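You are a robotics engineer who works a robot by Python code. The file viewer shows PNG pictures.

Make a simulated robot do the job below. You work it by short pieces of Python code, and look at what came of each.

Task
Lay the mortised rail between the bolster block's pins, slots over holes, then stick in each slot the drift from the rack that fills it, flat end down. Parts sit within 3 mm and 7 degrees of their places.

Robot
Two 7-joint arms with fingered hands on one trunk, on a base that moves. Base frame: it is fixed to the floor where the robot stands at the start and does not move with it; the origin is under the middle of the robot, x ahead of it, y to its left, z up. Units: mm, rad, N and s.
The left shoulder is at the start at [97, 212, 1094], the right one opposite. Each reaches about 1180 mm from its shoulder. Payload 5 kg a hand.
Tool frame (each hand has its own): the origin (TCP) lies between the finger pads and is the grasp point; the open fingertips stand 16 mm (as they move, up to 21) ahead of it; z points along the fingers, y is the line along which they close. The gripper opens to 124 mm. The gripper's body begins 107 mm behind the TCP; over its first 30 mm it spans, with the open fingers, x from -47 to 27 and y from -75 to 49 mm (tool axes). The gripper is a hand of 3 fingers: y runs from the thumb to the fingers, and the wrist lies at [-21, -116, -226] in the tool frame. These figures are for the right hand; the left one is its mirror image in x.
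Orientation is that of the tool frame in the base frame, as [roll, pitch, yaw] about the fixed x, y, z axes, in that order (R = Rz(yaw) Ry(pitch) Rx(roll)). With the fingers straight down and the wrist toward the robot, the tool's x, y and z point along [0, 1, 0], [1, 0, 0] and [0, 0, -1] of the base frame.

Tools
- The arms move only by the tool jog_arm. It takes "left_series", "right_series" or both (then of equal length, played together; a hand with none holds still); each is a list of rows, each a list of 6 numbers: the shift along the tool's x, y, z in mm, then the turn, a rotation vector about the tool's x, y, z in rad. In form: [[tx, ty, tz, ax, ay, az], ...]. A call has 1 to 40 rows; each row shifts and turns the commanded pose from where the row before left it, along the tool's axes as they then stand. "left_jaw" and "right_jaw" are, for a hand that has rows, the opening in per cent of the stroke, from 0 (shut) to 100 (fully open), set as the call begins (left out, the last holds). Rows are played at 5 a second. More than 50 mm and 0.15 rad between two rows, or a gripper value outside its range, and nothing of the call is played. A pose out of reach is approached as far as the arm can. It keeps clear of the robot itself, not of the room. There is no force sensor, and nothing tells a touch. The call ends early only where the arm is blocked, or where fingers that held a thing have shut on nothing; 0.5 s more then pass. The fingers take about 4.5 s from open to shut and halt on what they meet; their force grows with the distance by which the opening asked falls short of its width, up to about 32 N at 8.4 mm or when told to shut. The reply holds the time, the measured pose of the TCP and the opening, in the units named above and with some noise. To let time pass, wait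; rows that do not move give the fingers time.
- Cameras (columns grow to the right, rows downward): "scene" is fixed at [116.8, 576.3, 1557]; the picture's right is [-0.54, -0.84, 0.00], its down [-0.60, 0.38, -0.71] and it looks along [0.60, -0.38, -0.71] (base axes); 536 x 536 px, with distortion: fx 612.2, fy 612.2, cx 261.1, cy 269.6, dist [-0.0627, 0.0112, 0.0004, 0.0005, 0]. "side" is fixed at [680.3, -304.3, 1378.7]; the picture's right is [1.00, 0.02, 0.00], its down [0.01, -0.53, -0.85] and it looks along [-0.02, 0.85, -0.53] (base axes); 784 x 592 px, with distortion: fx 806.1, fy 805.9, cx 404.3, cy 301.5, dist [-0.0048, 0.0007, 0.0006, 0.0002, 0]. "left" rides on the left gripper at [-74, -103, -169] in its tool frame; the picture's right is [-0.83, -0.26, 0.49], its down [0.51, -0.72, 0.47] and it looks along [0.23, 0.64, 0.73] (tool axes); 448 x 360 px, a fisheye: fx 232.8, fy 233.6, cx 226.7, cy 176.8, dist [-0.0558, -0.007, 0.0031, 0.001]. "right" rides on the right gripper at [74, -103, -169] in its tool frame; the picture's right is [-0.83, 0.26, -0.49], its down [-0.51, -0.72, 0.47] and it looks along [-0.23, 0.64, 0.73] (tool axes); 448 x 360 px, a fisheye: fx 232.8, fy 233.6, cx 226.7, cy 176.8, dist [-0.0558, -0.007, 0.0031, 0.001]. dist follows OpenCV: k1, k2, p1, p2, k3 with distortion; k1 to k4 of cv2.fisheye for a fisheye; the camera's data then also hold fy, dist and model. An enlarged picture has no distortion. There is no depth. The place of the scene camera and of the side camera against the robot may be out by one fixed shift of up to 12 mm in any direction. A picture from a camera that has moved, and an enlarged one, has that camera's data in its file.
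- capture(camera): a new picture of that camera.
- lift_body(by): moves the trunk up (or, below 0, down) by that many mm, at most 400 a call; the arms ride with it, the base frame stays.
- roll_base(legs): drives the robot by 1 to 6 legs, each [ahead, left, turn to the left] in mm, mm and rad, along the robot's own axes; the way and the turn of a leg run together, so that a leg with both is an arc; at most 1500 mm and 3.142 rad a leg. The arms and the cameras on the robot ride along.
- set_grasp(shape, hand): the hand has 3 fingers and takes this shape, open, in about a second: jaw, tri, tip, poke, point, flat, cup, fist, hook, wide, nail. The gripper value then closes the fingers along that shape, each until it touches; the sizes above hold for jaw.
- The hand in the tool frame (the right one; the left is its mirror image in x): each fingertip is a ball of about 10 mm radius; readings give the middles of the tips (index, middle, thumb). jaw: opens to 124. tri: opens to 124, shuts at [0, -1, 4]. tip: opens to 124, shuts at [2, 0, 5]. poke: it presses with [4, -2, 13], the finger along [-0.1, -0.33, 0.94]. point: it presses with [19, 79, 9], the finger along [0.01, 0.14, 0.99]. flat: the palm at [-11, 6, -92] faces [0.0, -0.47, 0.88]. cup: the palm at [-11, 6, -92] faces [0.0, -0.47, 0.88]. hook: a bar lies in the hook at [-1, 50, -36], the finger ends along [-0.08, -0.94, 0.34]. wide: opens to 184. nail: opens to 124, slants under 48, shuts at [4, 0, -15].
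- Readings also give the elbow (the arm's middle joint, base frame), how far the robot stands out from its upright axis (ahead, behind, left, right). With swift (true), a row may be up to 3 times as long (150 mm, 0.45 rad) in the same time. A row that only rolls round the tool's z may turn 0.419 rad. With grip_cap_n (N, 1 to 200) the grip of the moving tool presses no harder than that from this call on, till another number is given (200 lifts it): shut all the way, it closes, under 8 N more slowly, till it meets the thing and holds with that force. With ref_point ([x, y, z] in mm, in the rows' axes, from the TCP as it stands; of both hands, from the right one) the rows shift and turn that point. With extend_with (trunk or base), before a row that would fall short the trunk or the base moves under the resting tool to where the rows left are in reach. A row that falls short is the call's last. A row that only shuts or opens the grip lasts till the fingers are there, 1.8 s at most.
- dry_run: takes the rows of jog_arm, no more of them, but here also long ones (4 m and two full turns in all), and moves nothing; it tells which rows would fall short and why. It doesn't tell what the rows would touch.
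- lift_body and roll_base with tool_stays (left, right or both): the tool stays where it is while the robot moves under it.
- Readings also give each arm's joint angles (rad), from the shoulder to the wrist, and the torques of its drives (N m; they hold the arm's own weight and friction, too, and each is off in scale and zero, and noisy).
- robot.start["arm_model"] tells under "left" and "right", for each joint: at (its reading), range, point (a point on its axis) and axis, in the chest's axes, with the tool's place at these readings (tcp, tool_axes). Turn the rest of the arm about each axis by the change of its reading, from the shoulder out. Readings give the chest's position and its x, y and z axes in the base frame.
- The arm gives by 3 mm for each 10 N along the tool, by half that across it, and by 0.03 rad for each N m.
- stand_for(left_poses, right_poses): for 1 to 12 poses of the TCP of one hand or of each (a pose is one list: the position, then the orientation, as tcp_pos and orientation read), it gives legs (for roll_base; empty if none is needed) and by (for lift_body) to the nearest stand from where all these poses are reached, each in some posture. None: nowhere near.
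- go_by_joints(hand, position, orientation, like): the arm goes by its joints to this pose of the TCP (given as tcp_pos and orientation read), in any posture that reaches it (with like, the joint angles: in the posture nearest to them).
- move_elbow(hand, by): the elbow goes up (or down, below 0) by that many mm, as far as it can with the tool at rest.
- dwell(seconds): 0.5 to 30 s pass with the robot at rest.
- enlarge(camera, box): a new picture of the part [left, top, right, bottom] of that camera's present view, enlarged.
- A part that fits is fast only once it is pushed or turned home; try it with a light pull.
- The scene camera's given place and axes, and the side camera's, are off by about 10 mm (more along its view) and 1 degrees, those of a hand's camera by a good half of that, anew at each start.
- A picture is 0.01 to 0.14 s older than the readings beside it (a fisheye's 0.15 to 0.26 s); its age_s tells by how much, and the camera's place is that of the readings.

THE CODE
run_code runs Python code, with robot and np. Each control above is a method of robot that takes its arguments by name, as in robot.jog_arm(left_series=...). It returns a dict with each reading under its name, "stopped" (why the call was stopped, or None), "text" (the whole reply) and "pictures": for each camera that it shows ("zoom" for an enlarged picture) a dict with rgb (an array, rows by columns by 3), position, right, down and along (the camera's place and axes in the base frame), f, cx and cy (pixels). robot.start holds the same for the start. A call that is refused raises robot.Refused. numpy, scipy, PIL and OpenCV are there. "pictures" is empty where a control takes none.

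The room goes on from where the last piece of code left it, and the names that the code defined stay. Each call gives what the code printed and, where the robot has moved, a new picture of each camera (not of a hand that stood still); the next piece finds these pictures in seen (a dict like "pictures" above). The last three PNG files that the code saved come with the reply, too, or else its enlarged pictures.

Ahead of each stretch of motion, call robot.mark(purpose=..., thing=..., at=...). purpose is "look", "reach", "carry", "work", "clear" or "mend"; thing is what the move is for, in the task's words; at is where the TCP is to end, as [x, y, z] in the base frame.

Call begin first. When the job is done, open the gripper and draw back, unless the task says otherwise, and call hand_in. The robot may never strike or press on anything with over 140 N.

Request:
begin()

```text
The code runs in /workdir/runs/start0.
time: 0.0
left_tcp_pos: [501.8, 585.5, 1045.1]
left_orientation: [3.141, 0.0, 1.57]
left_finger_gap: 123.7
left_shape: jaw
left_fingertips: [[-8.4, 70.9, 4.1], [16.0, 71.1, 4.3], [-0.1, -72.1, 2.2]]
left_joint angles: [0.45, 1.196, 0.946, 2.103, 1.395, -1.773, 0.223]
left_joint torques: [11.78, 36.53, 12.82, 3.29, -0.26, 1.33, 0.14]
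left_elbow: [90.3, 666.1, 945.1]
right_tcp_pos: [596.7, 63.8, 1146.8]
right_orientation: [-3.141, 0.0, 1.572]
right_finger_gap: 123.7
right_shape: jaw
right_fingertips: [[8.8, 71.5, 4.1], [-15.7, 72.4, 5.0], [-0.2, -71.1, 1.8]]
right_joint angles: [2.379, 0.377, -1.096, 2.054, 1.297, -2.011, 1.513]
right_joint torques: [29.36, -0.57, 18.55, -2.86, -1.47, 0.46, 0.03]
right_elbow: [545.9, -356.4, 1194.6]
trunk travel left (down, up): [-283.0, 280.0]
robot x, y, heading: [1.4, -0.7, 0.002]
stands out: [693.0, 296.0, 746.0, 442.0]
chest position: [81.4, 0.8, 1106.8]
chest axes: [[0.8115, 0.0, -0.5844], [0.0, 1.0, 0.0], [0.5844, 0.0, 0.8115]]
at 0 s; pictures: scene, right, left, side
```

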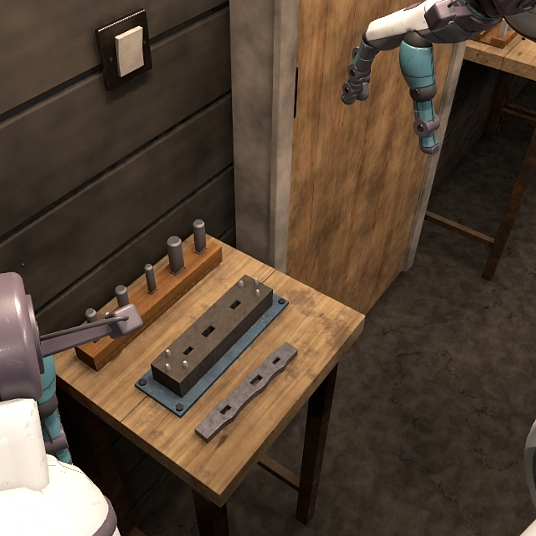

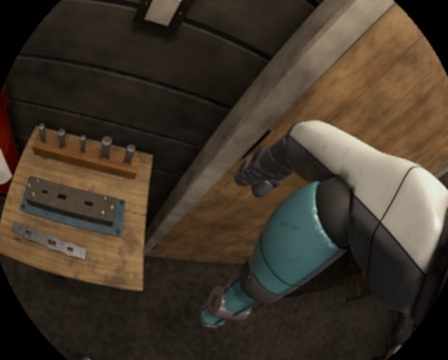

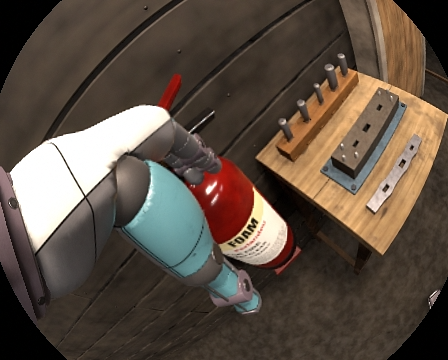

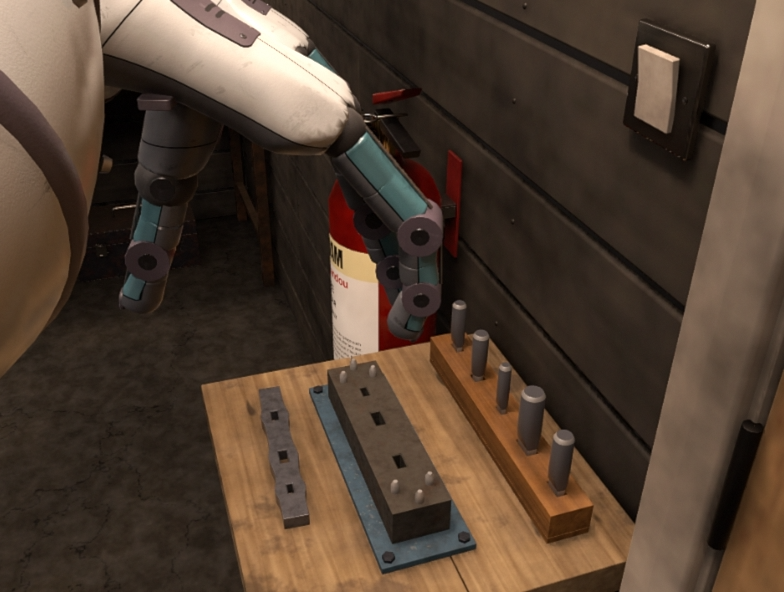

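```python
import json
print(robot.start.keys())
for k,v in robot.start['pictures'].items():
    print(k,{a:(b if a!='rgb' else b.shape) for a,b in v.items()})
print(robot.start['arm_model'])
a=robot.enlarge(camera='side',box=[240,340,500,590])
b=robot.enlarge(camera='side',box=[410,280,630,560])
c=robot.enlarge(camera='scene',box=[120,260,320,460])
for r in (a,b,c):
    print({a:(b if a!='rgb' else b.shape) for a,b in r['pictures']['zoom'].items()})
print(a['text'])
```

```text
dict_keys(['stopped', 'text', 'time', 'left_tcp_pos', 'left_orientation', 'left_finger_gap', 'left_shape', 'left_fingertips', 'left_joint angles', 'left_joint torques', 'left_elbow', 'right_tcp_pos', 'right_orientation', 'right_finger_gap', 'right_shape', 'right_fingertips', 'right_joint angles', 'right_joint torques', 'right_elbow', 'trunk travel left (down, up)', 'robot x, y, heading', 'stands out', 'chest position', 'chest axes', 'pictures', 'arm_model'])
scene {'position': array([ 116.8,  576.3, 1557. ]), 'right': array([-0.5366, -0.8438,  0.    ]), 'down': array([-0.5968,  0.3795, -0.707 ]), 'along': array([ 0.5966, -0.3794, -0.7072]), 'f': 612.2, 'cx': 261.1, 'cy': 269.6, 'fy': 612.2, 'dist': array([-0.0627,  0.0112,  0.0004,  0.0005,  0.    ]), 'model': 'radial', 'age_s': 0.045, 'rgb': (536, 536, 3)}
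right {'position': array([ 493.5,  140.1, 1314.1]), 'right': array([ 0.2623, -0.8298,  0.4927]), 'down': array([-0.7216, -0.5075, -0.4708]), 'along': array([ 0.6407, -0.2321, -0.7319]), 'f': 232.8, 'cx': 226.7, 'cy': 176.8, 'fy': 233.6, 'dist': array([-0.0558, -0.007 ,  0.0031,  0.001 ]), 'model': 'fisheye', 'age_s': 0.249, 'rgb': (360, 448, 3)}
left {'position': array([ 398.3,  512.7, 1213.4]), 'right': array([-0.2614, -0.8298, -0.4929]), 'down': array([-0.7213,  0.5073, -0.4715]), 'along': array([ 0.6413,  0.2323, -0.7313]), 'f': 232.8, 'cx': 226.7, 'cy': 176.8, 'fy': 233.6, 'dist': array([-0.0558, -0.007 ,  0.0031,  0.001 ]), 'model': 'fisheye', 'age_s': 0.252, 'rgb': (360, 448, 3)}
side {'position': array([ 680.3, -304.3, 1378.7]), 'right': array([0.9998, 0.0193, 0.    ]), 'down': array([ 0.0102, -0.5275, -0.8495]), 'along': array([-0.0164,  0.8493, -0.5276]), 'f': 806.1, 'cx': 404.3, 'cy': 301.5, 'fy': 805.9, 'dist': array([-0.0048,  0.0007,  0.0006,  0.0002,  0.    ]), 'model': 'radial', 'age_s': 0.059, 'rgb': (592, 784, 3)}
{'left': {'at': [0.44995, 1.1952, 0.94544, 2.10382, 1.39469, -1.77378, 0.22288], 'range': [[-1.15192, 2.96706], [-0.40143, 2.56563], [-2.56563, 2.56563], [0.03491, 2.51327], [-2.86234, 2.86234], [-2.00713, 2.00713], [-3.00197, 3.00197]], 'point': [[20.0, 127.9, 0.0], [20.0, 211.7, 0.0], [42.9, 345.2, -47.4], [103.5, 667.5, -124.5], [124.8, 671.1, 19.7], [152.0, 606.0, 311.6], [204.5, 606.0, 295.3]], 'axis': [[0.0, -1.0, 0.0], [0.9005, 0.0, 0.4349], [-0.1595, -0.9303, 0.3303], [0.9669, -0.2147, -0.1378], [-0.0905, 0.2166, -0.9721], [-0.0655, -0.9753, -0.2112], [-0.9551, 0.0, 0.2963]], 'slides': [False, False, False, False, False, False, False], 'tcp': [377.7, 584.7, 196.3], 'tool_axes': [[0.0, 1.0, 0.0], [0.8114, 0.0, 0.5845], [0.5845, 0.0, -0.8114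]]}, 'right': {'at': [2.37871, 0.37664, -1.09676, 2.05408, 1.29678, -2.00992, 1.5125], 'range': [[-1.15192, 2.96706], [-0.40143, 2.56563], [-2.56563, 2.56563], [0.03491, 2.51327], [-2.86234, 2.86234], [-2.00713, 2.00713], [-3.00197, 3.00197]], 'point': [[20.0, -128.0, 0.0], [20.0, -211.7, 0.0], [112.2, -264.5, 96.5], [323.7, -358.0, 341.4], [287.2, -228.2, 396.9], [169.9, 43.1, 449.9], [222.5, 43.1, 433.6]], 'axis': [[0.0, -1.0, 0.0], [0.7229, 0.0, -0.691], [0.6426, -0.3678, 0.6722], [-0.7592, -0.4244, 0.4935], [-0.3905, 0.9035, 0.1764], [0.2959, -0.0583, 0.9534], [0.9551, 0.0, -0.2964]], 'slides': [False, False, False, False, False, False, False], 'tcp': [395.7, 64.5, 334.5], 'tool_axes': [[0.0, 1.0, 0.0001], [0.8115, 0.0, 0.5844], [0.5844, 0.0, -0.8115]]}}
{'position': array([ 680.3, -304.3, 1378.7]), 'right': array([0.9998, 0.0193, 0.    ]), 'down': array([ 0.0102, -0.5275, -0.8495]), 'along': array([-0.0164,  0.8493, -0.5276]), 'f': 1905.3, 'cx': 473.1, 'cy': -91.1, 'age_s': 0.059, 'rgb': (591, 784, 3)}
{'position': array([ 680.3, -304.3, 1378.7]), 'right': array([0.9998, 0.0193, 0.    ]), 'down': array([ 0.0102, -0.5275, -0.8495]), 'along': array([-0.0164,  0.8493, -0.5276]), 'f': 1701.4, 'cx': 147.6, 'cy': 45.3, 'age_s': 0.059, 'rgb': (591, 784, 3)}
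{'position': array([ 116.8,  576.3, 1557. ]), 'right': array([-0.5366, -0.8438,  0.    ]), 'down': array([-0.5968,  0.3795, -0.707 ]), 'along': array([ 0.5966, -0.3794, -0.7072]), 'f': 1625.9, 'cx': 378.4, 'cy': 25.5, 'age_s': 0.045, 'rgb': (536, 536, 3)}
2.36 times; it has an f, cx and cy of its own
at 0 s; pictures: 002_zoom.png, 003_zoom.png, 004_zoom.png
```

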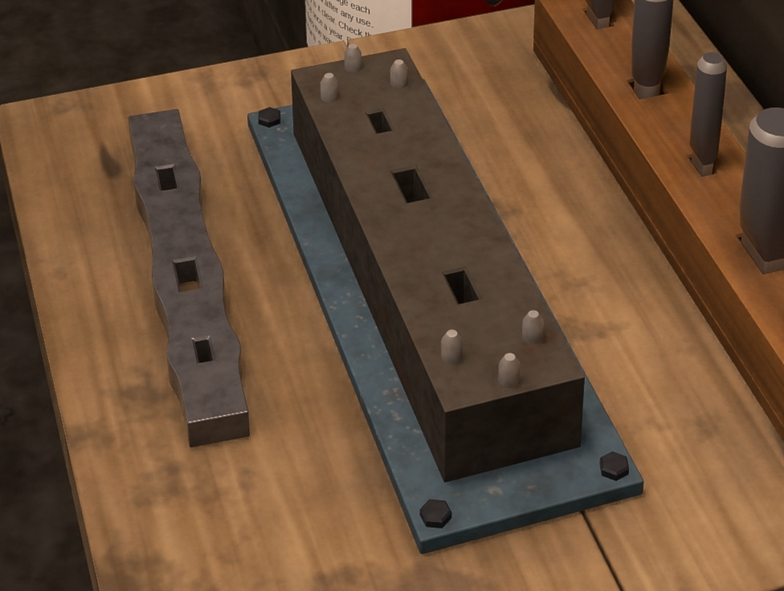

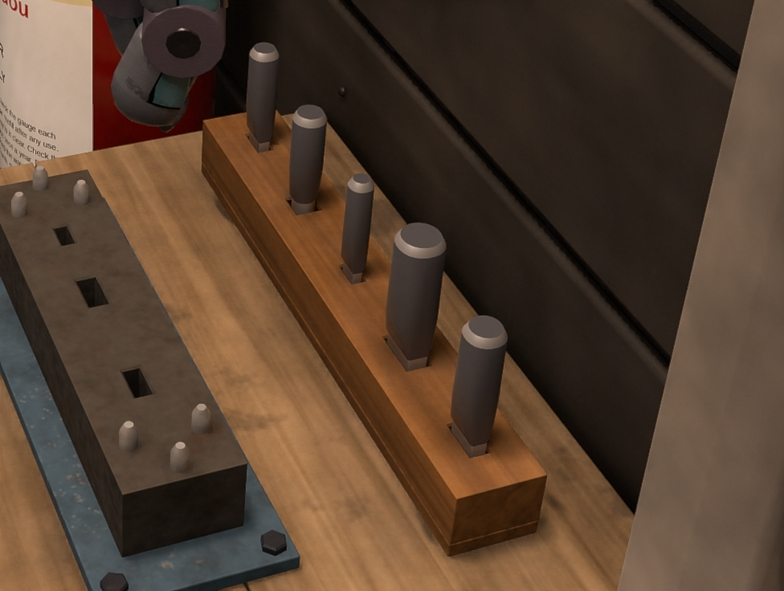

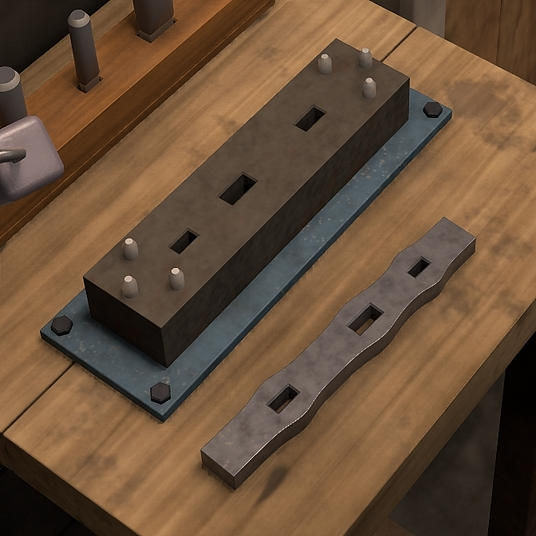

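```python
from PIL import Image, ImageDraw
import cv2, os
Z={}
def zoom(name,cam,box):
    r=robot.enlarge(camera=cam,box=box)
    Z[name]=r['pictures']['zoom']; Z[name]['cam']=cam
    p=Z[name]
    print(name,p['f'],p['cx'],p['cy'],p['rgb'].shape)
    return p
S0=robot.start['pictures']
Z['sideA']=a['pictures']['zoom'];Z['sideB']=b['pictures']['zoom'];Z['sceneA']=c['pictures']['zoom']
zoom('side_rail','side',[220,380,350,535])
zoom('side_blk_far','side',[300,345,430,445])
zoom('side_blk_near','side',[350,440,490,575])
```

```text
side_rail 3073.9 847.1 -299.6 (591, 784, 3)
side_blk_far 4767.9 624.4 -257.5 (591, 784, 3)
side_blk_near 3527.2 323.2 -605.9 (591, 784, 3)
at 0 s; pictures: 005_zoom.png, 006_zoom.png, 007_zoom.png
```

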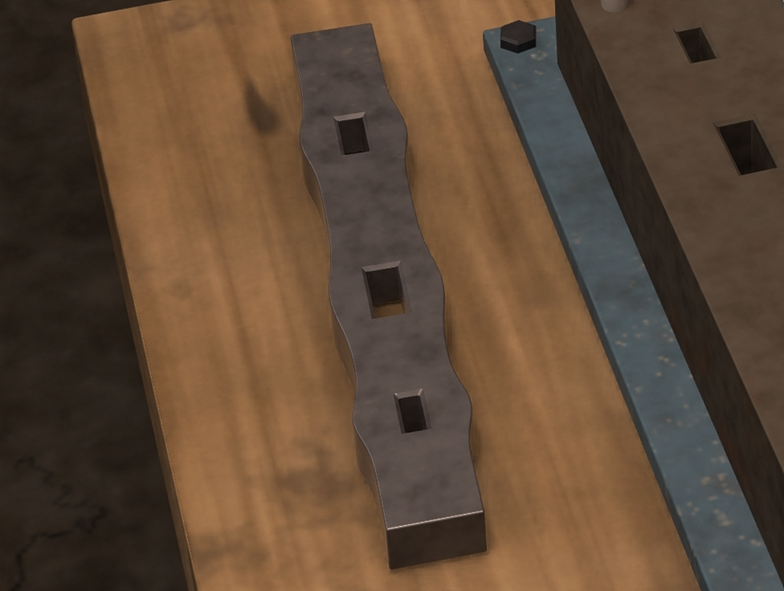

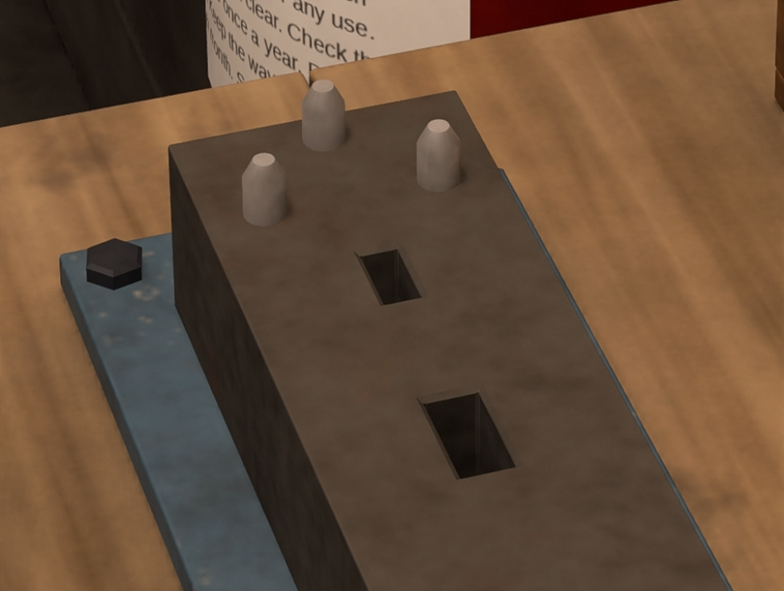

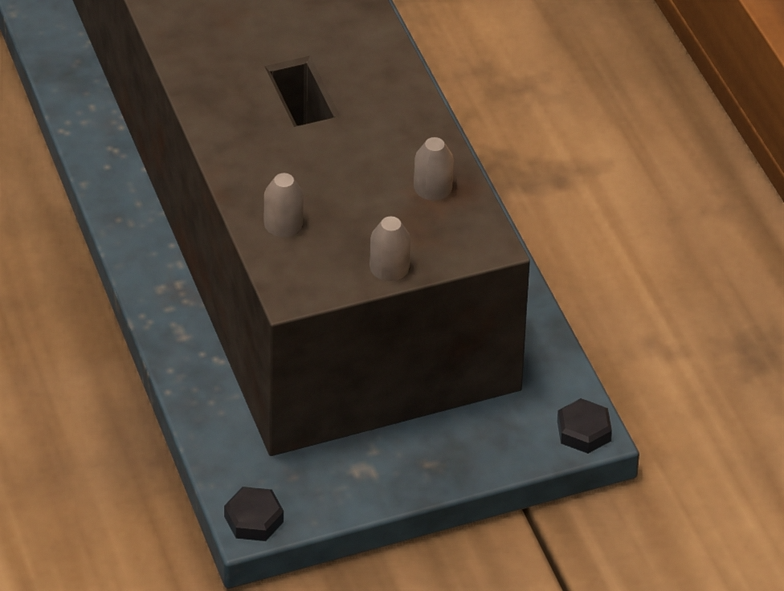

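```python
zoom('scene_rail','scene',[188,335,305,452])
zoom('scene_blk_L','scene',[130,315,235,420])
zoom('scene_blk_R','scene',[195,255,300,360])
```

```text
scene_rail 2778.0 335.0 -296.9 (536, 536, 3)
scene_blk_L 3097.2 667.7 -229.9 (536, 536, 3)
scene_blk_R 3119.5 337.5 74.3 (536, 536, 3)
at 0 s; pictures: 008_zoom.png, 009_zoom.png, 010_zoom.png
```

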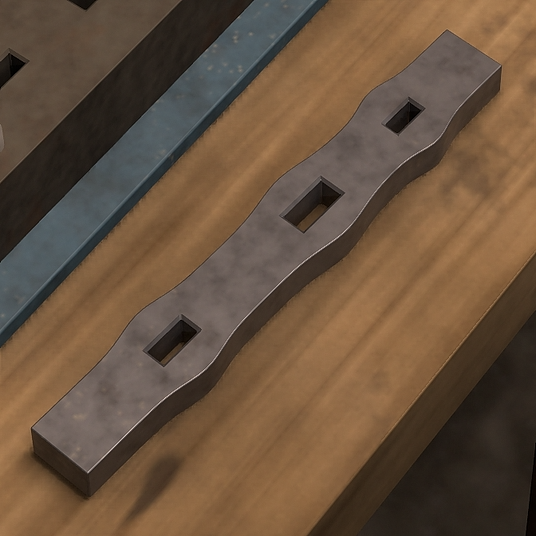

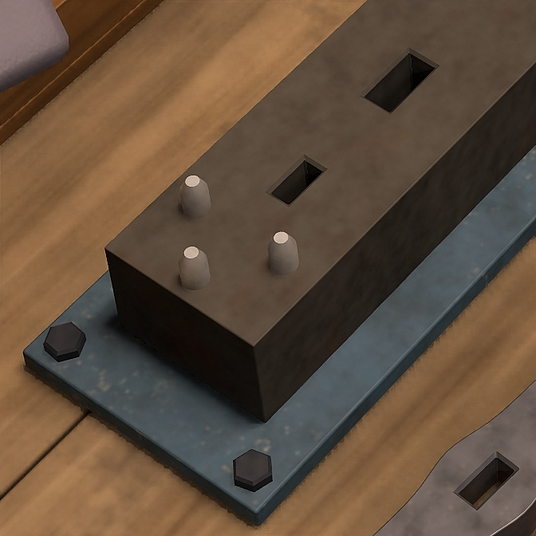

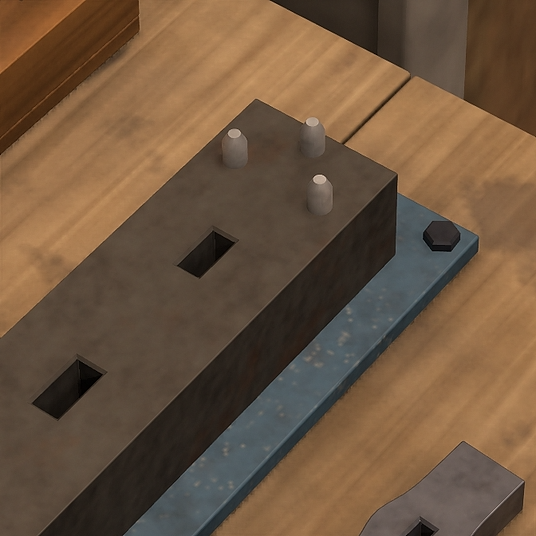

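```python
zoom('side_rack_far','side',[420,290,550,420])
zoom('side_rack_near','side',[480,375,610,550])
zoom('scene_rack','scene',[70,210,235,375])
```

```text
side_rack_far 3663.4 25.1 52.4 (591, 784, 3)
side_rack_near 2722.6 -83.2 -248.3 (591, 784, 3)
scene_rack 1970.1 619.9 193.6 (536, 536, 3)
at 0 s; pictures: 011_zoom.png, 012_zoom.png, 013_zoom.png
```

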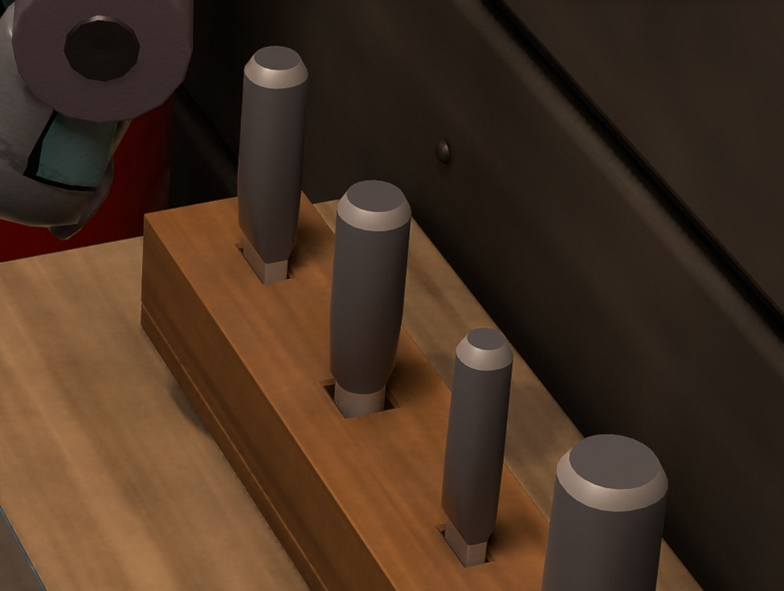

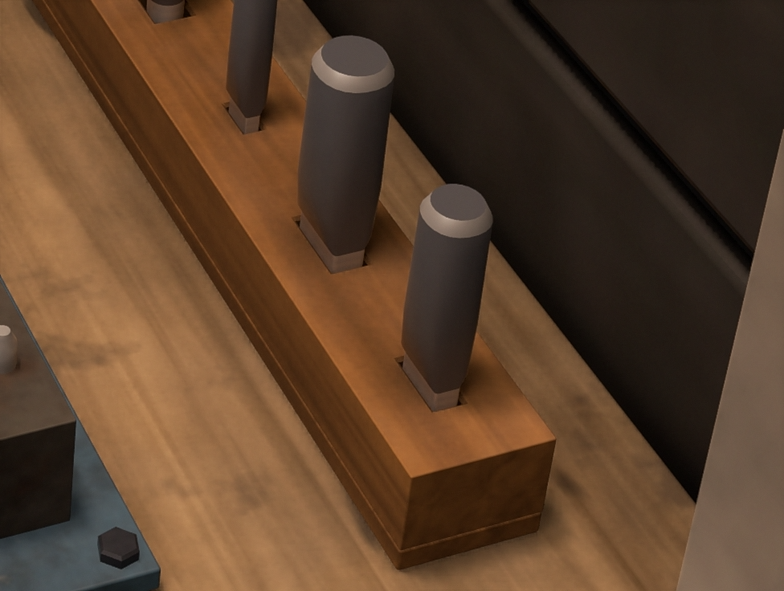

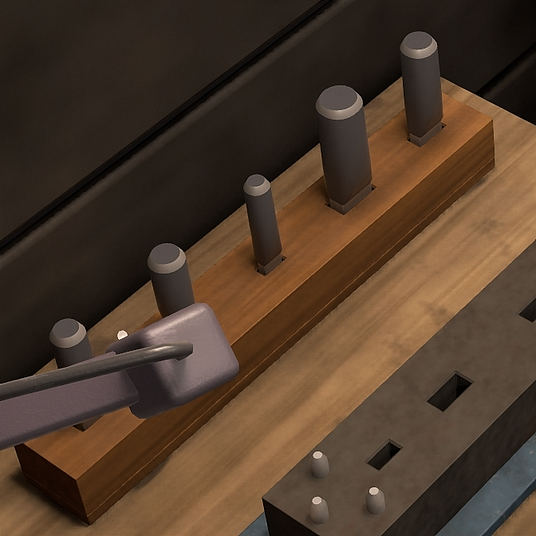

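```python
from scipy.spatial.transform import Rotation as Rot
from scipy.optimize import least_squares
np.set_printoptions(precision=2,suppress=True,linewidth=160)
def camR(p):
    R=np.array([p['right'],p['down'],p['along']],float).T
    u,s,vt=np.linalg.svd(R); return u@vt
def raycam(p,uv):
    uv=np.array(uv,float)
    f=p['f'];fy=p.get('fy',f)
    K=np.array([[f,0,p['cx']],[0,fy,p['cy']],[0,0,1]])
    m=p.get('model')
    if m=='fisheye':
        xy=cv2.fisheye.undistortPoints(uv.reshape(1,1,2),K,np.array(p['dist'],float)).ravel()
    elif m=='radial':
        xy=cv2.undistortPoints(uv.reshape(1,1,2),K,np.array(p['dist'],float)).ravel()
    else:
        xy=np.array([(uv[0]-p['cx'])/f,(uv[1]-p['cy'])/fy])
    d=np.array([xy[0],xy[1],1.]);return d/np.linalg.norm(d)
for k in Z: Z[k].setdefault('cam','side' if k.startswith('side') else 'scene')
def ray0(p,uv): return np.array(p['position'],float),camR(p)@raycam(p,uv)
def tri(rays):
    A=np.zeros((3,3));b=np.zeros(3)
    for o,d in rays:
        M=np.eye(3)-np.outer(d,d);A+=M;b+=M@o
    X=np.linalg.solve(A,b)
    return X,[np.linalg.norm((np.eye(3)-np.outer(d,d))@(X-o)) for o,d in rays]
OBS={
'P1':[('side_blk_far',(322,86)),('scene_blk_L',(191,253))],
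'P2':[('side_blk_far',(263,159)),('scene_blk_L',(280,238))],
'P3':[('side_blk_far',(438,126)),('scene_blk_L',(192,181))],
'P4':[('side_blk_near',(391,223)),('scene_blk_R',(312,122))],
'P5':[('side_blk_near',(284,180)),('scene_blk_R',(319,180))],
'P6':[('side_blk_near',(435,144)),('scene_blk_R',(234,134))],
'B1':[('side_blk_far',(169,146)),('scene_blk_L',(255,346))],
'B2':[('side_blk_far',(456,91)),('scene_blk_L',(105,248))],
'B3':[('side_blk_near',(272,325)),('scene_blk_R',(397,175))],
'B4':[('side_blk_near',(529,262)),('scene_blk_R',(256,98))],
'R1':[('side_rail',(291,36)),('scene_rail',(87,472))],
'R2':[('side_rail',(372,23)),('scene_rail',(31,428))],
'R3':[('side_rail',(387,528)),('scene_rail',(502,66))],
'R4':[('side_rail',(484,510)),('scene_rail',(447,30))],
'D1':[('side_rack_far',(276,58)),('scene_rack',(66,328))],
'D2':[('side_rack_far',(375,196)),('scene_rack',(166,254))],
'D3':[('side_rack_far',(485,339)),('scene_rack',(256,181))],
'D4':[('side_rack_near',(354,56)),('scene_rack',(339,97))],
'D5':[('side_rack_near',(457,202)),('scene_rack',(418,41))],
}
for k,v in OBS.items():
    X,e=tri([ray0(Z[n],uv) for n,uv in v]);print(k,X,np.array(e))
```

```text
P1 [612.99 412.97 859.88] [3.28 3.28]
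P2 [604.09 389.99 860.16] [3.39 3.39]
P3 [635.19 401.65 859.52] [3.44 3.44]
P4 [687.53 218.65 858.47] [4.4 4.4]
P5 [665.38 230.05 858.74] [4.33 4.33]
P6 [696.5  241.77 858.16] [4.24 4.24]
B1 [584.28 409.29 848.19] [3.13 3.13]
B2 [636.72 429.6  847.  ] [3.25 3.25]
B3 [663.89 202.1  846.26] [4.52 4.52]
B4 [716.34 221.47 845.51] [4.77 4.77]
R1 [505.56 411.87 817.68] [3.73 3.73]
R2 [527.99 419.02 817.07] [3.31 3.31]
R3 [562.5  222.4  816.82] [4.56 4.56]
R4 [585.14 229.22 816.3 ] [4.55 4.55]
D1 [730.2  473.95 896.97] [3.17 3.17]
D2 [751.58 417.91 893.58] [3.15 3.15]
D3 [773.06 362.3  893.11] [3.51 3.51]
D4 [794.52 305.99 903.18] [3.77 3.77]
D5 [815.92 250.66 898.23] [4. 4.]
at 0 s; pictures: none, as the robot has not moved
```

```python
zoom('L0_blk','left',[318,85,428,215])
zoom('L0_rack','left',[268,45,368,165])
zoom('R0_blk','right',[8,170,132,265])
print({a:(b if a!='rgb' else b.shape) for a,b in Z['L0_blk'].items()})
```

```text
L0_blk 434.7 -182.7 313.3 (448, 448, 3)
L0_rack 596.4 -87.2 478.4 (448, 448, 3)
R0_blk 336.5 594.3 112.4 (448, 448, 3)
{'position': array([ 398.3,  512.7, 1213.4]), 'right': array([-0.26, -0.83, -0.49]), 'down': array([-0.72,  0.51, -0.47]), 'along': array([ 0.64,  0.23, -0.73]), 'f': 434.7, 'cx': -182.7, 'cy': 313.3, 'age_s': 0.252, 'rgb': (448, 448, 3), 'cam': 'left'}
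at 0 s; pictures: 014_zoom.png, 015_zoom.png, 016_zoom.png
```

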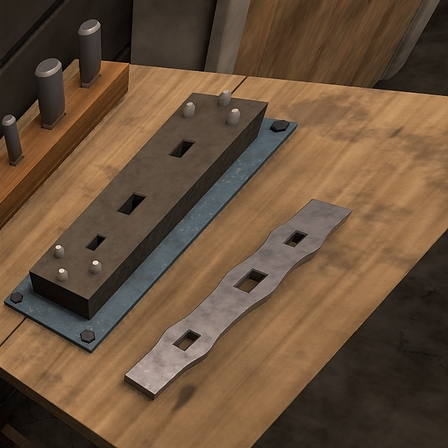

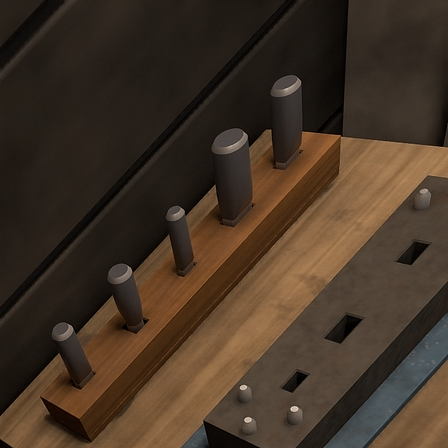

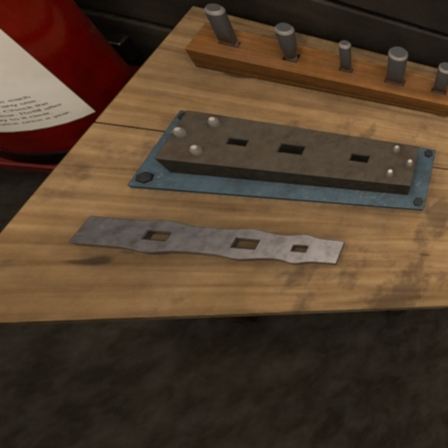

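```python
zoom('L0_a','left',[322,135,392,215])
zoom('L0_b','left',[368,85,428,150])
zoom('R0_a','right',[10,172,70,240])
zoom('R0_b','right',[68,190,128,262])
zoom('R0_c','right',[32,120,140,180])
def show(items,fn,scale=2,gain=1.0):
    ims=[]
    for it in items:
        if isinstance(it,str): it=(it,None)
        n,box=it[0],it[1]
        s=it[2] if len(it)>2 else scale
        rgb=Z[n]['rgb'] if isinstance(n,str) else n
        if box is None: box=[0,0,rgb.shape[1],rgb.shape[0]]
        im=Image.fromarray(np.clip(255*(rgb/255.)**(1/gain),0,255).astype(np.uint8)).crop(box)
        im=im.resize((int(im.width*s),int(im.height*s)),Image.BICUBIC)
        ims.append(im)
    W=sum(i.width for i in ims);H=max(i.height for i in ims)
    out=Image.new('RGB',(W,H));x=0
    for i in ims: out.paste(i,(x,0));x+=i.width
    out.save(fn)
show(['L0_a','L0_b'],'v1.png',scale=1.5,gain=1.3)
show(['R0_a','R0_b'],'v2.png',scale=1.5,gain=1.3)
show(['R0_c','L0_rack'],'v3.png',scale=1.5,gain=1.3)
```

```text
L0_a 936.6 -411.4 233.3 (448, 448, 3)
L0_b 613.4 -442.0 467.9 (448, 448, 3)
R0_a 571.0 921.6 99.3 (448, 448, 3)
R0_b 980.5 896.4 -45.7 (448, 448, 3)
R0_c 522.6 653.9 313.8 (448, 448, 3)
at 0 s; pictures: v1.png, v2.png, v3.png
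```

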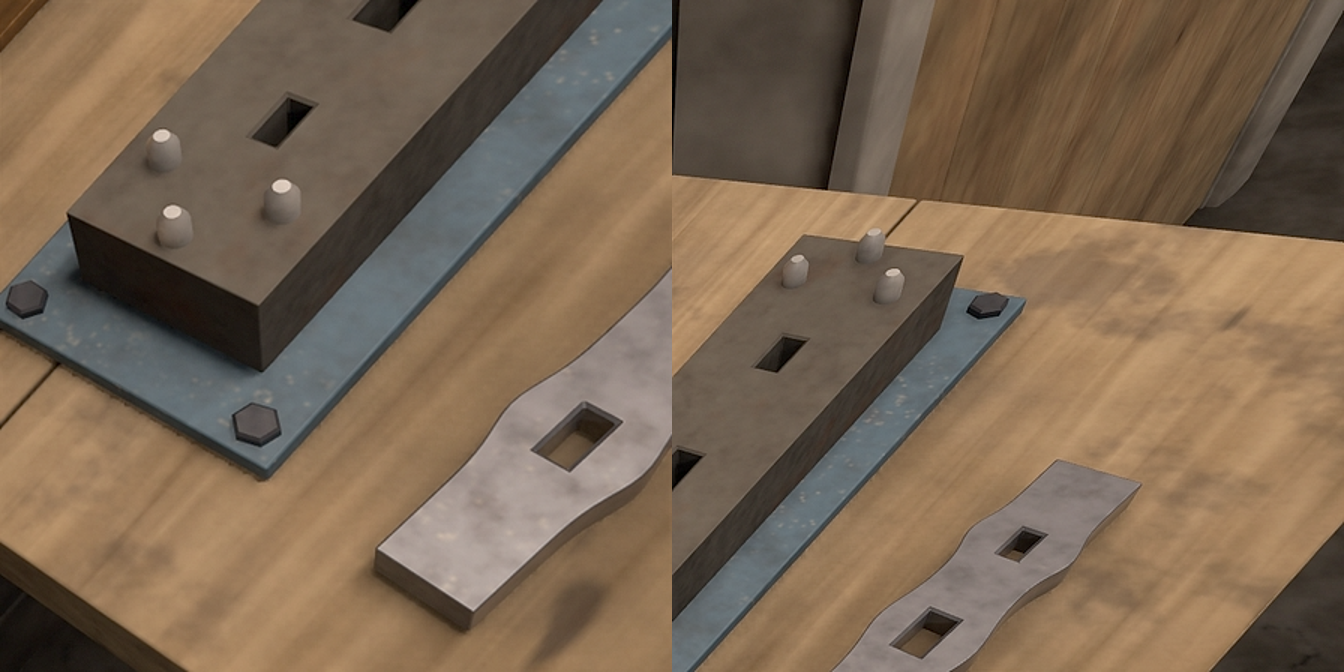

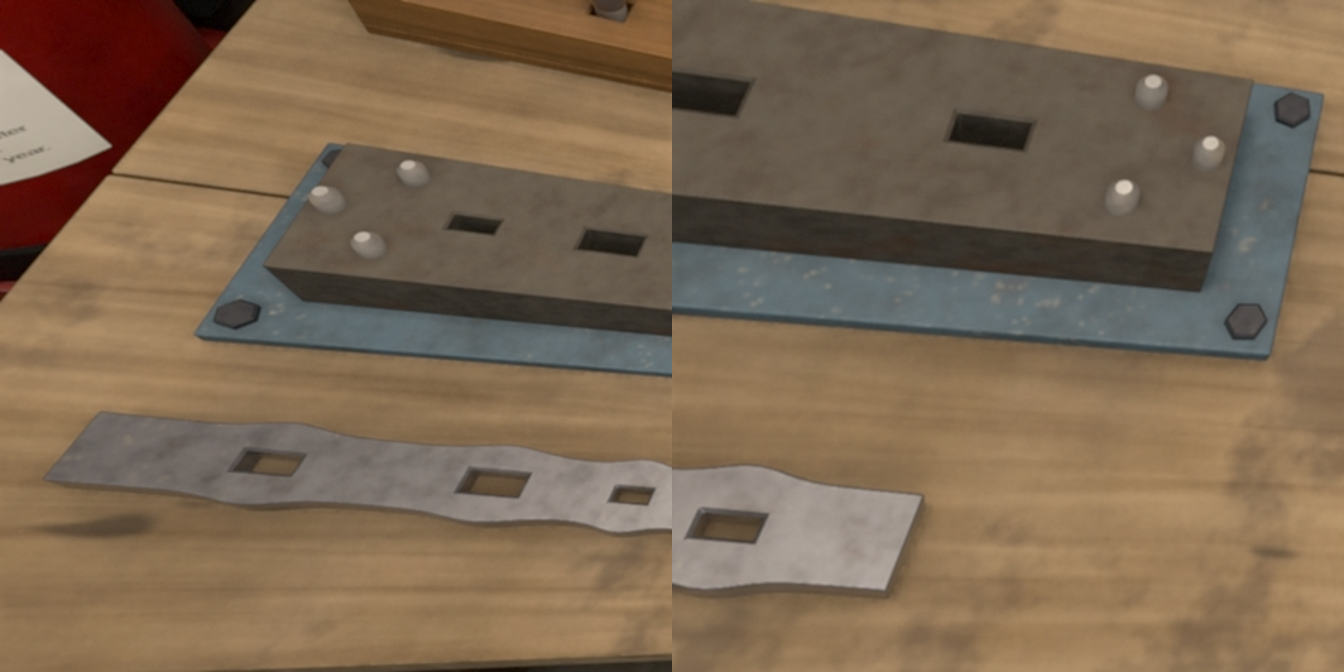

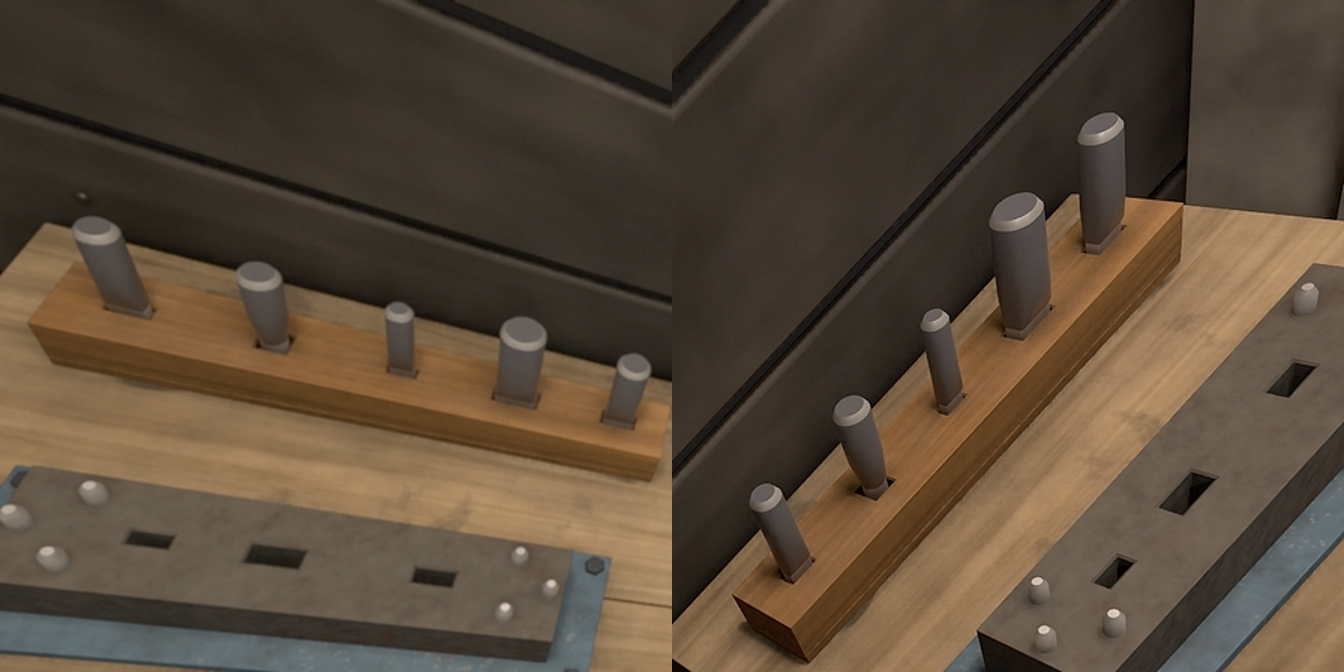

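```python
def dsp(x,y,off=0,s=1.5,box=(0,0)): return ((x-off+.5)/s-.5+box[0],(y+.5)/s-.5+box[1])
def add(n,off,d,s=1.5):
    for k,(x,y) in d.items(): OBS.setdefault(k,[]).append((n,dsp(x,y,off,s)))
add('L0_a',0,dict(P1=(172,212),P2=(281,186),P3=(161,135),B1=(259,305),B2=(67,214),R1=(472,612),R2=(376,548)))
add('L0_b',672,dict(P4=(875,232),P5=(893,272),P6=(798,258),B3=(963,256),B4=(803,236),R3=(1142,484),R4=(1057,460)))
add('R0_a',0,dict(P1=(319,192),P2=(361,238),P3=(407,165),B1=(265,266),B2=(345,144),R1=(45,479),R2=(100,412)))
add('R0_b',672,dict(P4=(1211,144),P5=(1124,187),P6=(1153,82),B3=(1211,252),B4=(1253,80),R3=(885,590),R4=(923,495)))
add('R0_c',0,dict(D1=(93,224),D2=(257,271),D3=(399,309),D4=(523,328),D5=(633,363)))
add('L0_rack',672,dict(D1=(764,493),D2=(851,406),D3=(934,316),D4=(1017,206),D5=(1101,123)))
CAMS=['scene','side','left','right']
CORR={c:np.zeros(6) for c in CAMS}
def pose(p,corr=None):
    c=(corr or CORR)[p['cam']]
    R=camR(p); return np.array(p['position'],float)+R@c[:3], R@Rot.from_rotvec(c[3:]).as_matrix()
def ray(p,uv,corr=None):
    if isinstance(p,str): p=Z[p]
    o,R=pose(p,corr); return o,R@raycam(p,uv)
def proj(p,X,corr=None):
    if isinstance(p,str): p=Z[p]
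    o,R=pose(p,corr); Xc=(np.atleast_2d(np.array(X,float))-o)@R
    f=p['f'];fy=p.get('fy',f);K=np.array([[f,0,p['cx']],[0,fy,p['cy']],[0,0,1]])
    m=p.get('model')
    if m=='fisheye': uv=cv2.fisheye.projectPoints(Xc.reshape(-1,1,3),np.zeros(3),np.zeros(3),K,np.array(p['dist'],float))[0].reshape(-1,2)
    elif m=='radial': uv=cv2.projectPoints(Xc.reshape(-1,1,3),np.zeros(3),np.zeros(3),K,np.array(p['dist'],float))[0].reshape(-1,2)
    else: uv=np.c_[Xc[:,0]/Xc[:,2]*f+p['cx'],Xc[:,1]/Xc[:,2]*fy+p['cy']]
    return uv
def onz(p,uv,z):
    o,d=ray(p,uv); return o+d*(z-o[2])/d[2]
def bundle(extra=None):
    keys=list(OBS)
    X0=np.array([tri([ray(n,uv) for n,uv in OBS[k]])[0] for k in keys])
    rc={(k,i):raycam(Z[n],uv) for k in keys for i,(n,uv) in enumerate(OBS[k])}
    names={n for k in keys for n,_ in OBS[k]}
    def res(x):
        corr={c:x[6*i:6*i+6] for i,c in enumerate(CAMS)}
        X=dict(zip(keys,x[24:].reshape(-1,3)));r=[]
        ps={n:pose(Z[n],corr) for n in names}
        for k in keys:
            for i,(n,uv) in enumerate(OBS[k]):
                o,R=ps[n];v=R.T@(X[k]-o);d=rc[k,i]
                r+=list(np.cross(v,d)/(0.2 if Z[n]['cam'] in('scene','side') else 0.35))
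        for c in CAMS:
            s=[7,7,10,.012,.012,.012] if c in('scene','side') else [3,3,4,.006,.006,.006]
            r+=list(corr[c]/np.array(s))
        for g in 'PBR':
            zs=np.array([X[k][2] for k in keys if k[0]==g]); r+=list((zs-zs.mean())/0.1)
        if extra: r+=list(extra(corr,X))
        return np.array(r)
    x0=np.r_[np.concatenate([CORR[c] for c in CAMS]),X0.ravel()]
    s=least_squares(res,x0,x_scale=np.r_[np.tile([1,1,1,.002,.002,.002],4),np.ones(X0.size)])
    for i,c in enumerate(CAMS): CORR[c]=s.x[6*i:6*i+6]; print(c,CORR[c][:3],np.degrees(CORR[c][3:]))
    cov=np.linalg.inv(s.jac.T@s.jac)
    print('cost',2*s.cost,len(s.fun),'sd pt0',np.sqrt(np.diag(cov))[24:27])
    return dict(zip(keys,s.x[24:].reshape(-1,3)))
X=bundle()
for k in X: print(k,X[k],np.array(tri([ray(n,uv) for n,uv in OBS[k]])[1]))
```

```text
scene [ 9.97  7.25 -6.9 ] [ 0.09  0.43 -0.02]
side [-11.57   5.82  -1.09] [ 0.22  0.05 -0.91]
left [ 2.81 -0.41 -2.32] [-0.24  0.35  0.15]
right [-1.36 -6.94  2.44] [0.77 0.4  0.4 ]
cost 91.56335883560614 266 sd pt0 [2.93 2.33 4.3 ]
P1 [601.11 404.35 859.36] [0.08 0.05 0.14 0.11]
P2 [592.36 381.32 859.38] [0.06 0.14 0.17 0.19]
P3 [623.24 392.98 859.36] [0.2  0.03 0.19 0.05]
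P4 [675.7  209.61 859.37] [0.14 0.2  0.03 0.27]
P5 [653.77 221.01 859.36] [0.13 0.25 0.19 0.14]
P6 [684.52 232.73 859.34] [0.05 0.24 0.21 0.16]
B1 [572.76 400.76 846.95] [0.23 0.24 0.14 0.32]
B2 [624.53 421.03 846.9 ] [0.32 0.24 0.19 0.32]
B3 [652.37 193.15 846.9 ] [0.03 0.11 0.25 0.17]
B4 [704.28 212.66 846.88] [0.2  0.43 0.38 0.21]
R1 [494.34 403.61 815.39] [0.3  0.38 0.26 0.16]
R2 [516.64 410.59 815.37] [0.23 0.08 0.15 0.16]
R3 [551.75 213.54 815.45] [0.14 0.19 0.08 0.09]
R4 [574.25 220.37 815.42] [0.15 0.15 0.15 0.13]
D1 [716.97 465.05 898.27] [0.33 0.13 0.49 0.17]
D2 [738.33 408.96 895.18] [0.14 0.22 0.31 0.24]
D3 [759.78 353.26 894.95] [0.32 0.11 0.49 0.14]
D4 [781.02 297.18 905.5 ] [0.38 0.2  0.77 0.41]
D5 [802.25 241.81 901.06] [0.45 0.11 0.72 0.38]
at 0 s; pictures: none, as the robot has not moved
```

```python
def zline(p,uv,xy):
    o,d=ray(p,uv); t=np.dot(np.array(xy[:2])-o[:2],d[:2])/np.dot(d[:2],d[:2]); return (o+t*d)[2]
print('table',zline('side_rail',(391,568),X['R3']),zline('side_rail',(486,550),X['R4']),zline('scene_rail',(89,496),X['R1']),zline('scene_rail',(33,452),X['R2']))
K1=tri([ray('side_rack_near',(412,477)),ray('L0_rack',dsp(1183,203,672)),ray('scene_rack',(492,117))]);print(K1)
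K2=tri([ray('side_rack_far',(144,214)),ray('L0_rack',dsp(786,630,672)),ray('scene_rack',(76,480))]);print(K2)
bc=np.mean([X['P%d'%i] for i in range(1,7)],0);bc[2]=X['B1'][2]
bu=(X['P1']+X['P2']+X['P3']-X['P4']-X['P5']-X['P6']);bu[2]=0;bu/=np.linalg.norm(bu)
bv=np.array([bu[1],-bu[0],0])
rc_=np.mean([X['R%d'%i] for i in range(1,5)],0)
ru=X['R1']+X['R2']-X['R3']-X['R4'];ru[2]=0;print('rail len',np.linalg.norm(ru)/2);ru/=np.linalg.norm(ru);rv=np.array([ru[1],-ru[0],0])
print(bc,np.degrees(np.arctan2(bu[1],bu[0])),rc_,np.degrees(np.arctan2(ru[1],ru[0])))
for k in X:
    if k[0]=='R': print(k,(X[k]-rc_)@np.array([ru,rv]).T)
    else: print(k,(X[k]-bc)@np.array([bu,bv]).T)
def ortho(p,c,u,v,ur,vr,s=6,gain=1.4,grid=10):
    # picture right = -u (so that +y is at left), picture up = +v
    if isinstance(p,str): p=Z[p]
    us=np.arange(ur[1],ur[0],-1/s);vs=np.arange(vr[1],vr[0],-1/s)
    U,V=np.meshgrid(us,vs);P=c+U[...,None]*u+V[...,None]*v
    uv=proj(p,P.reshape(-1,3)).reshape(U.shape+(2,)).astype(np.float32)
    im=cv2.remap(np.ascontiguousarray(p['rgb']),uv[...,0],uv[...,1],cv2.INTER_CUBIC)
    im=np.clip(255*(im/255.)**(1/gain),0,255).astype(np.uint8)
    if grid:
        for g in np.arange(np.ceil(ur[0]/grid)*grid,ur[1],grid):
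            x=int(round((ur[1]-g)*s));cv2.line(im,(x,0),(x,6),(255,255,0),1);cv2.putText(im,'%d'%g,(x-8,17),0,.33,(255,255,0))
        for g in np.arange(np.ceil(vr[0]/grid)*grid,vr[1],grid):
            y=int(round((vr[1]-g)*s));cv2.line(im,(0,y),(6,y),(255,255,0),1);cv2.putText(im,'%d'%g,(8,y+3),0,.33,(255,255,0))
    return im
def save(ims,fn,ax=0): Image.fromarray(np.concatenate(ims,ax)).save(fn)
save([ortho(n,rc_,ru,rv,(-105,105),(-22,22)) for n in('side_rail','scene_rail','L0_blk')],'v1.png')
save([ortho(n,bc,bu,bv,(-115,115),(-22,22)) for n in('side_blk_far','side_blk_near','scene_blk_L','scene_blk_R')],'v2.png')
kc=X['D3'].copy();kc[2]=(K1[0][2]+K2[0][2])/2
save([ortho(n,kc,bu,bv,(-150,150),(-22,22),s=5) for n in('side_rack_far','side_rack_near','scene_rack','L0_rack','R0_c')],'v3.png')
```

```text
table 802.0435385291855 801.8986455552324 801.9641689653563 801.3438082120039
(array([793.33, 206.13, 836.98]), [np.float64(0.3100243899558284), np.float64(0.29070461104488776), np.float64(0.502376041765609)])
(array([686.31, 486.45, 836.44]), [np.float64(0.48322206083285324), np.float64(1.6222027071054856), np.float64(1.3280128391144623)])
rail len 198.6545709629494
[638.45 307.   846.95] 110.94867252715414 [534.24 312.03 815.41] 106.82745912988675
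P1 [104.26  -0.07]
P2 [ 85.88 -16.47]
P3 [85.74 16.54]
P4 [-104.27   -0.03]
P5 [-85.79 -16.44]
P6 [-85.83  16.47]
B1 [111.05 -27.83]
B2 [111.47  27.77]
B3 [-111.3  -27.7]
B4 [-111.64   27.75]
R1 [ 99.21 -11.68]
R2 [99.44 11.68]
R3 [-99.34 -11.76]
R4 [-99.31  11.76]
D1 [119.53 129.84]
D2 [ 59.51 129.73]
D3 [ -0.17 129.85]
D4 [-60.14 129.64]
D5 [-119.45  129.67]
at 0 s; pictures: v1.png, v2.png, v3.png
```

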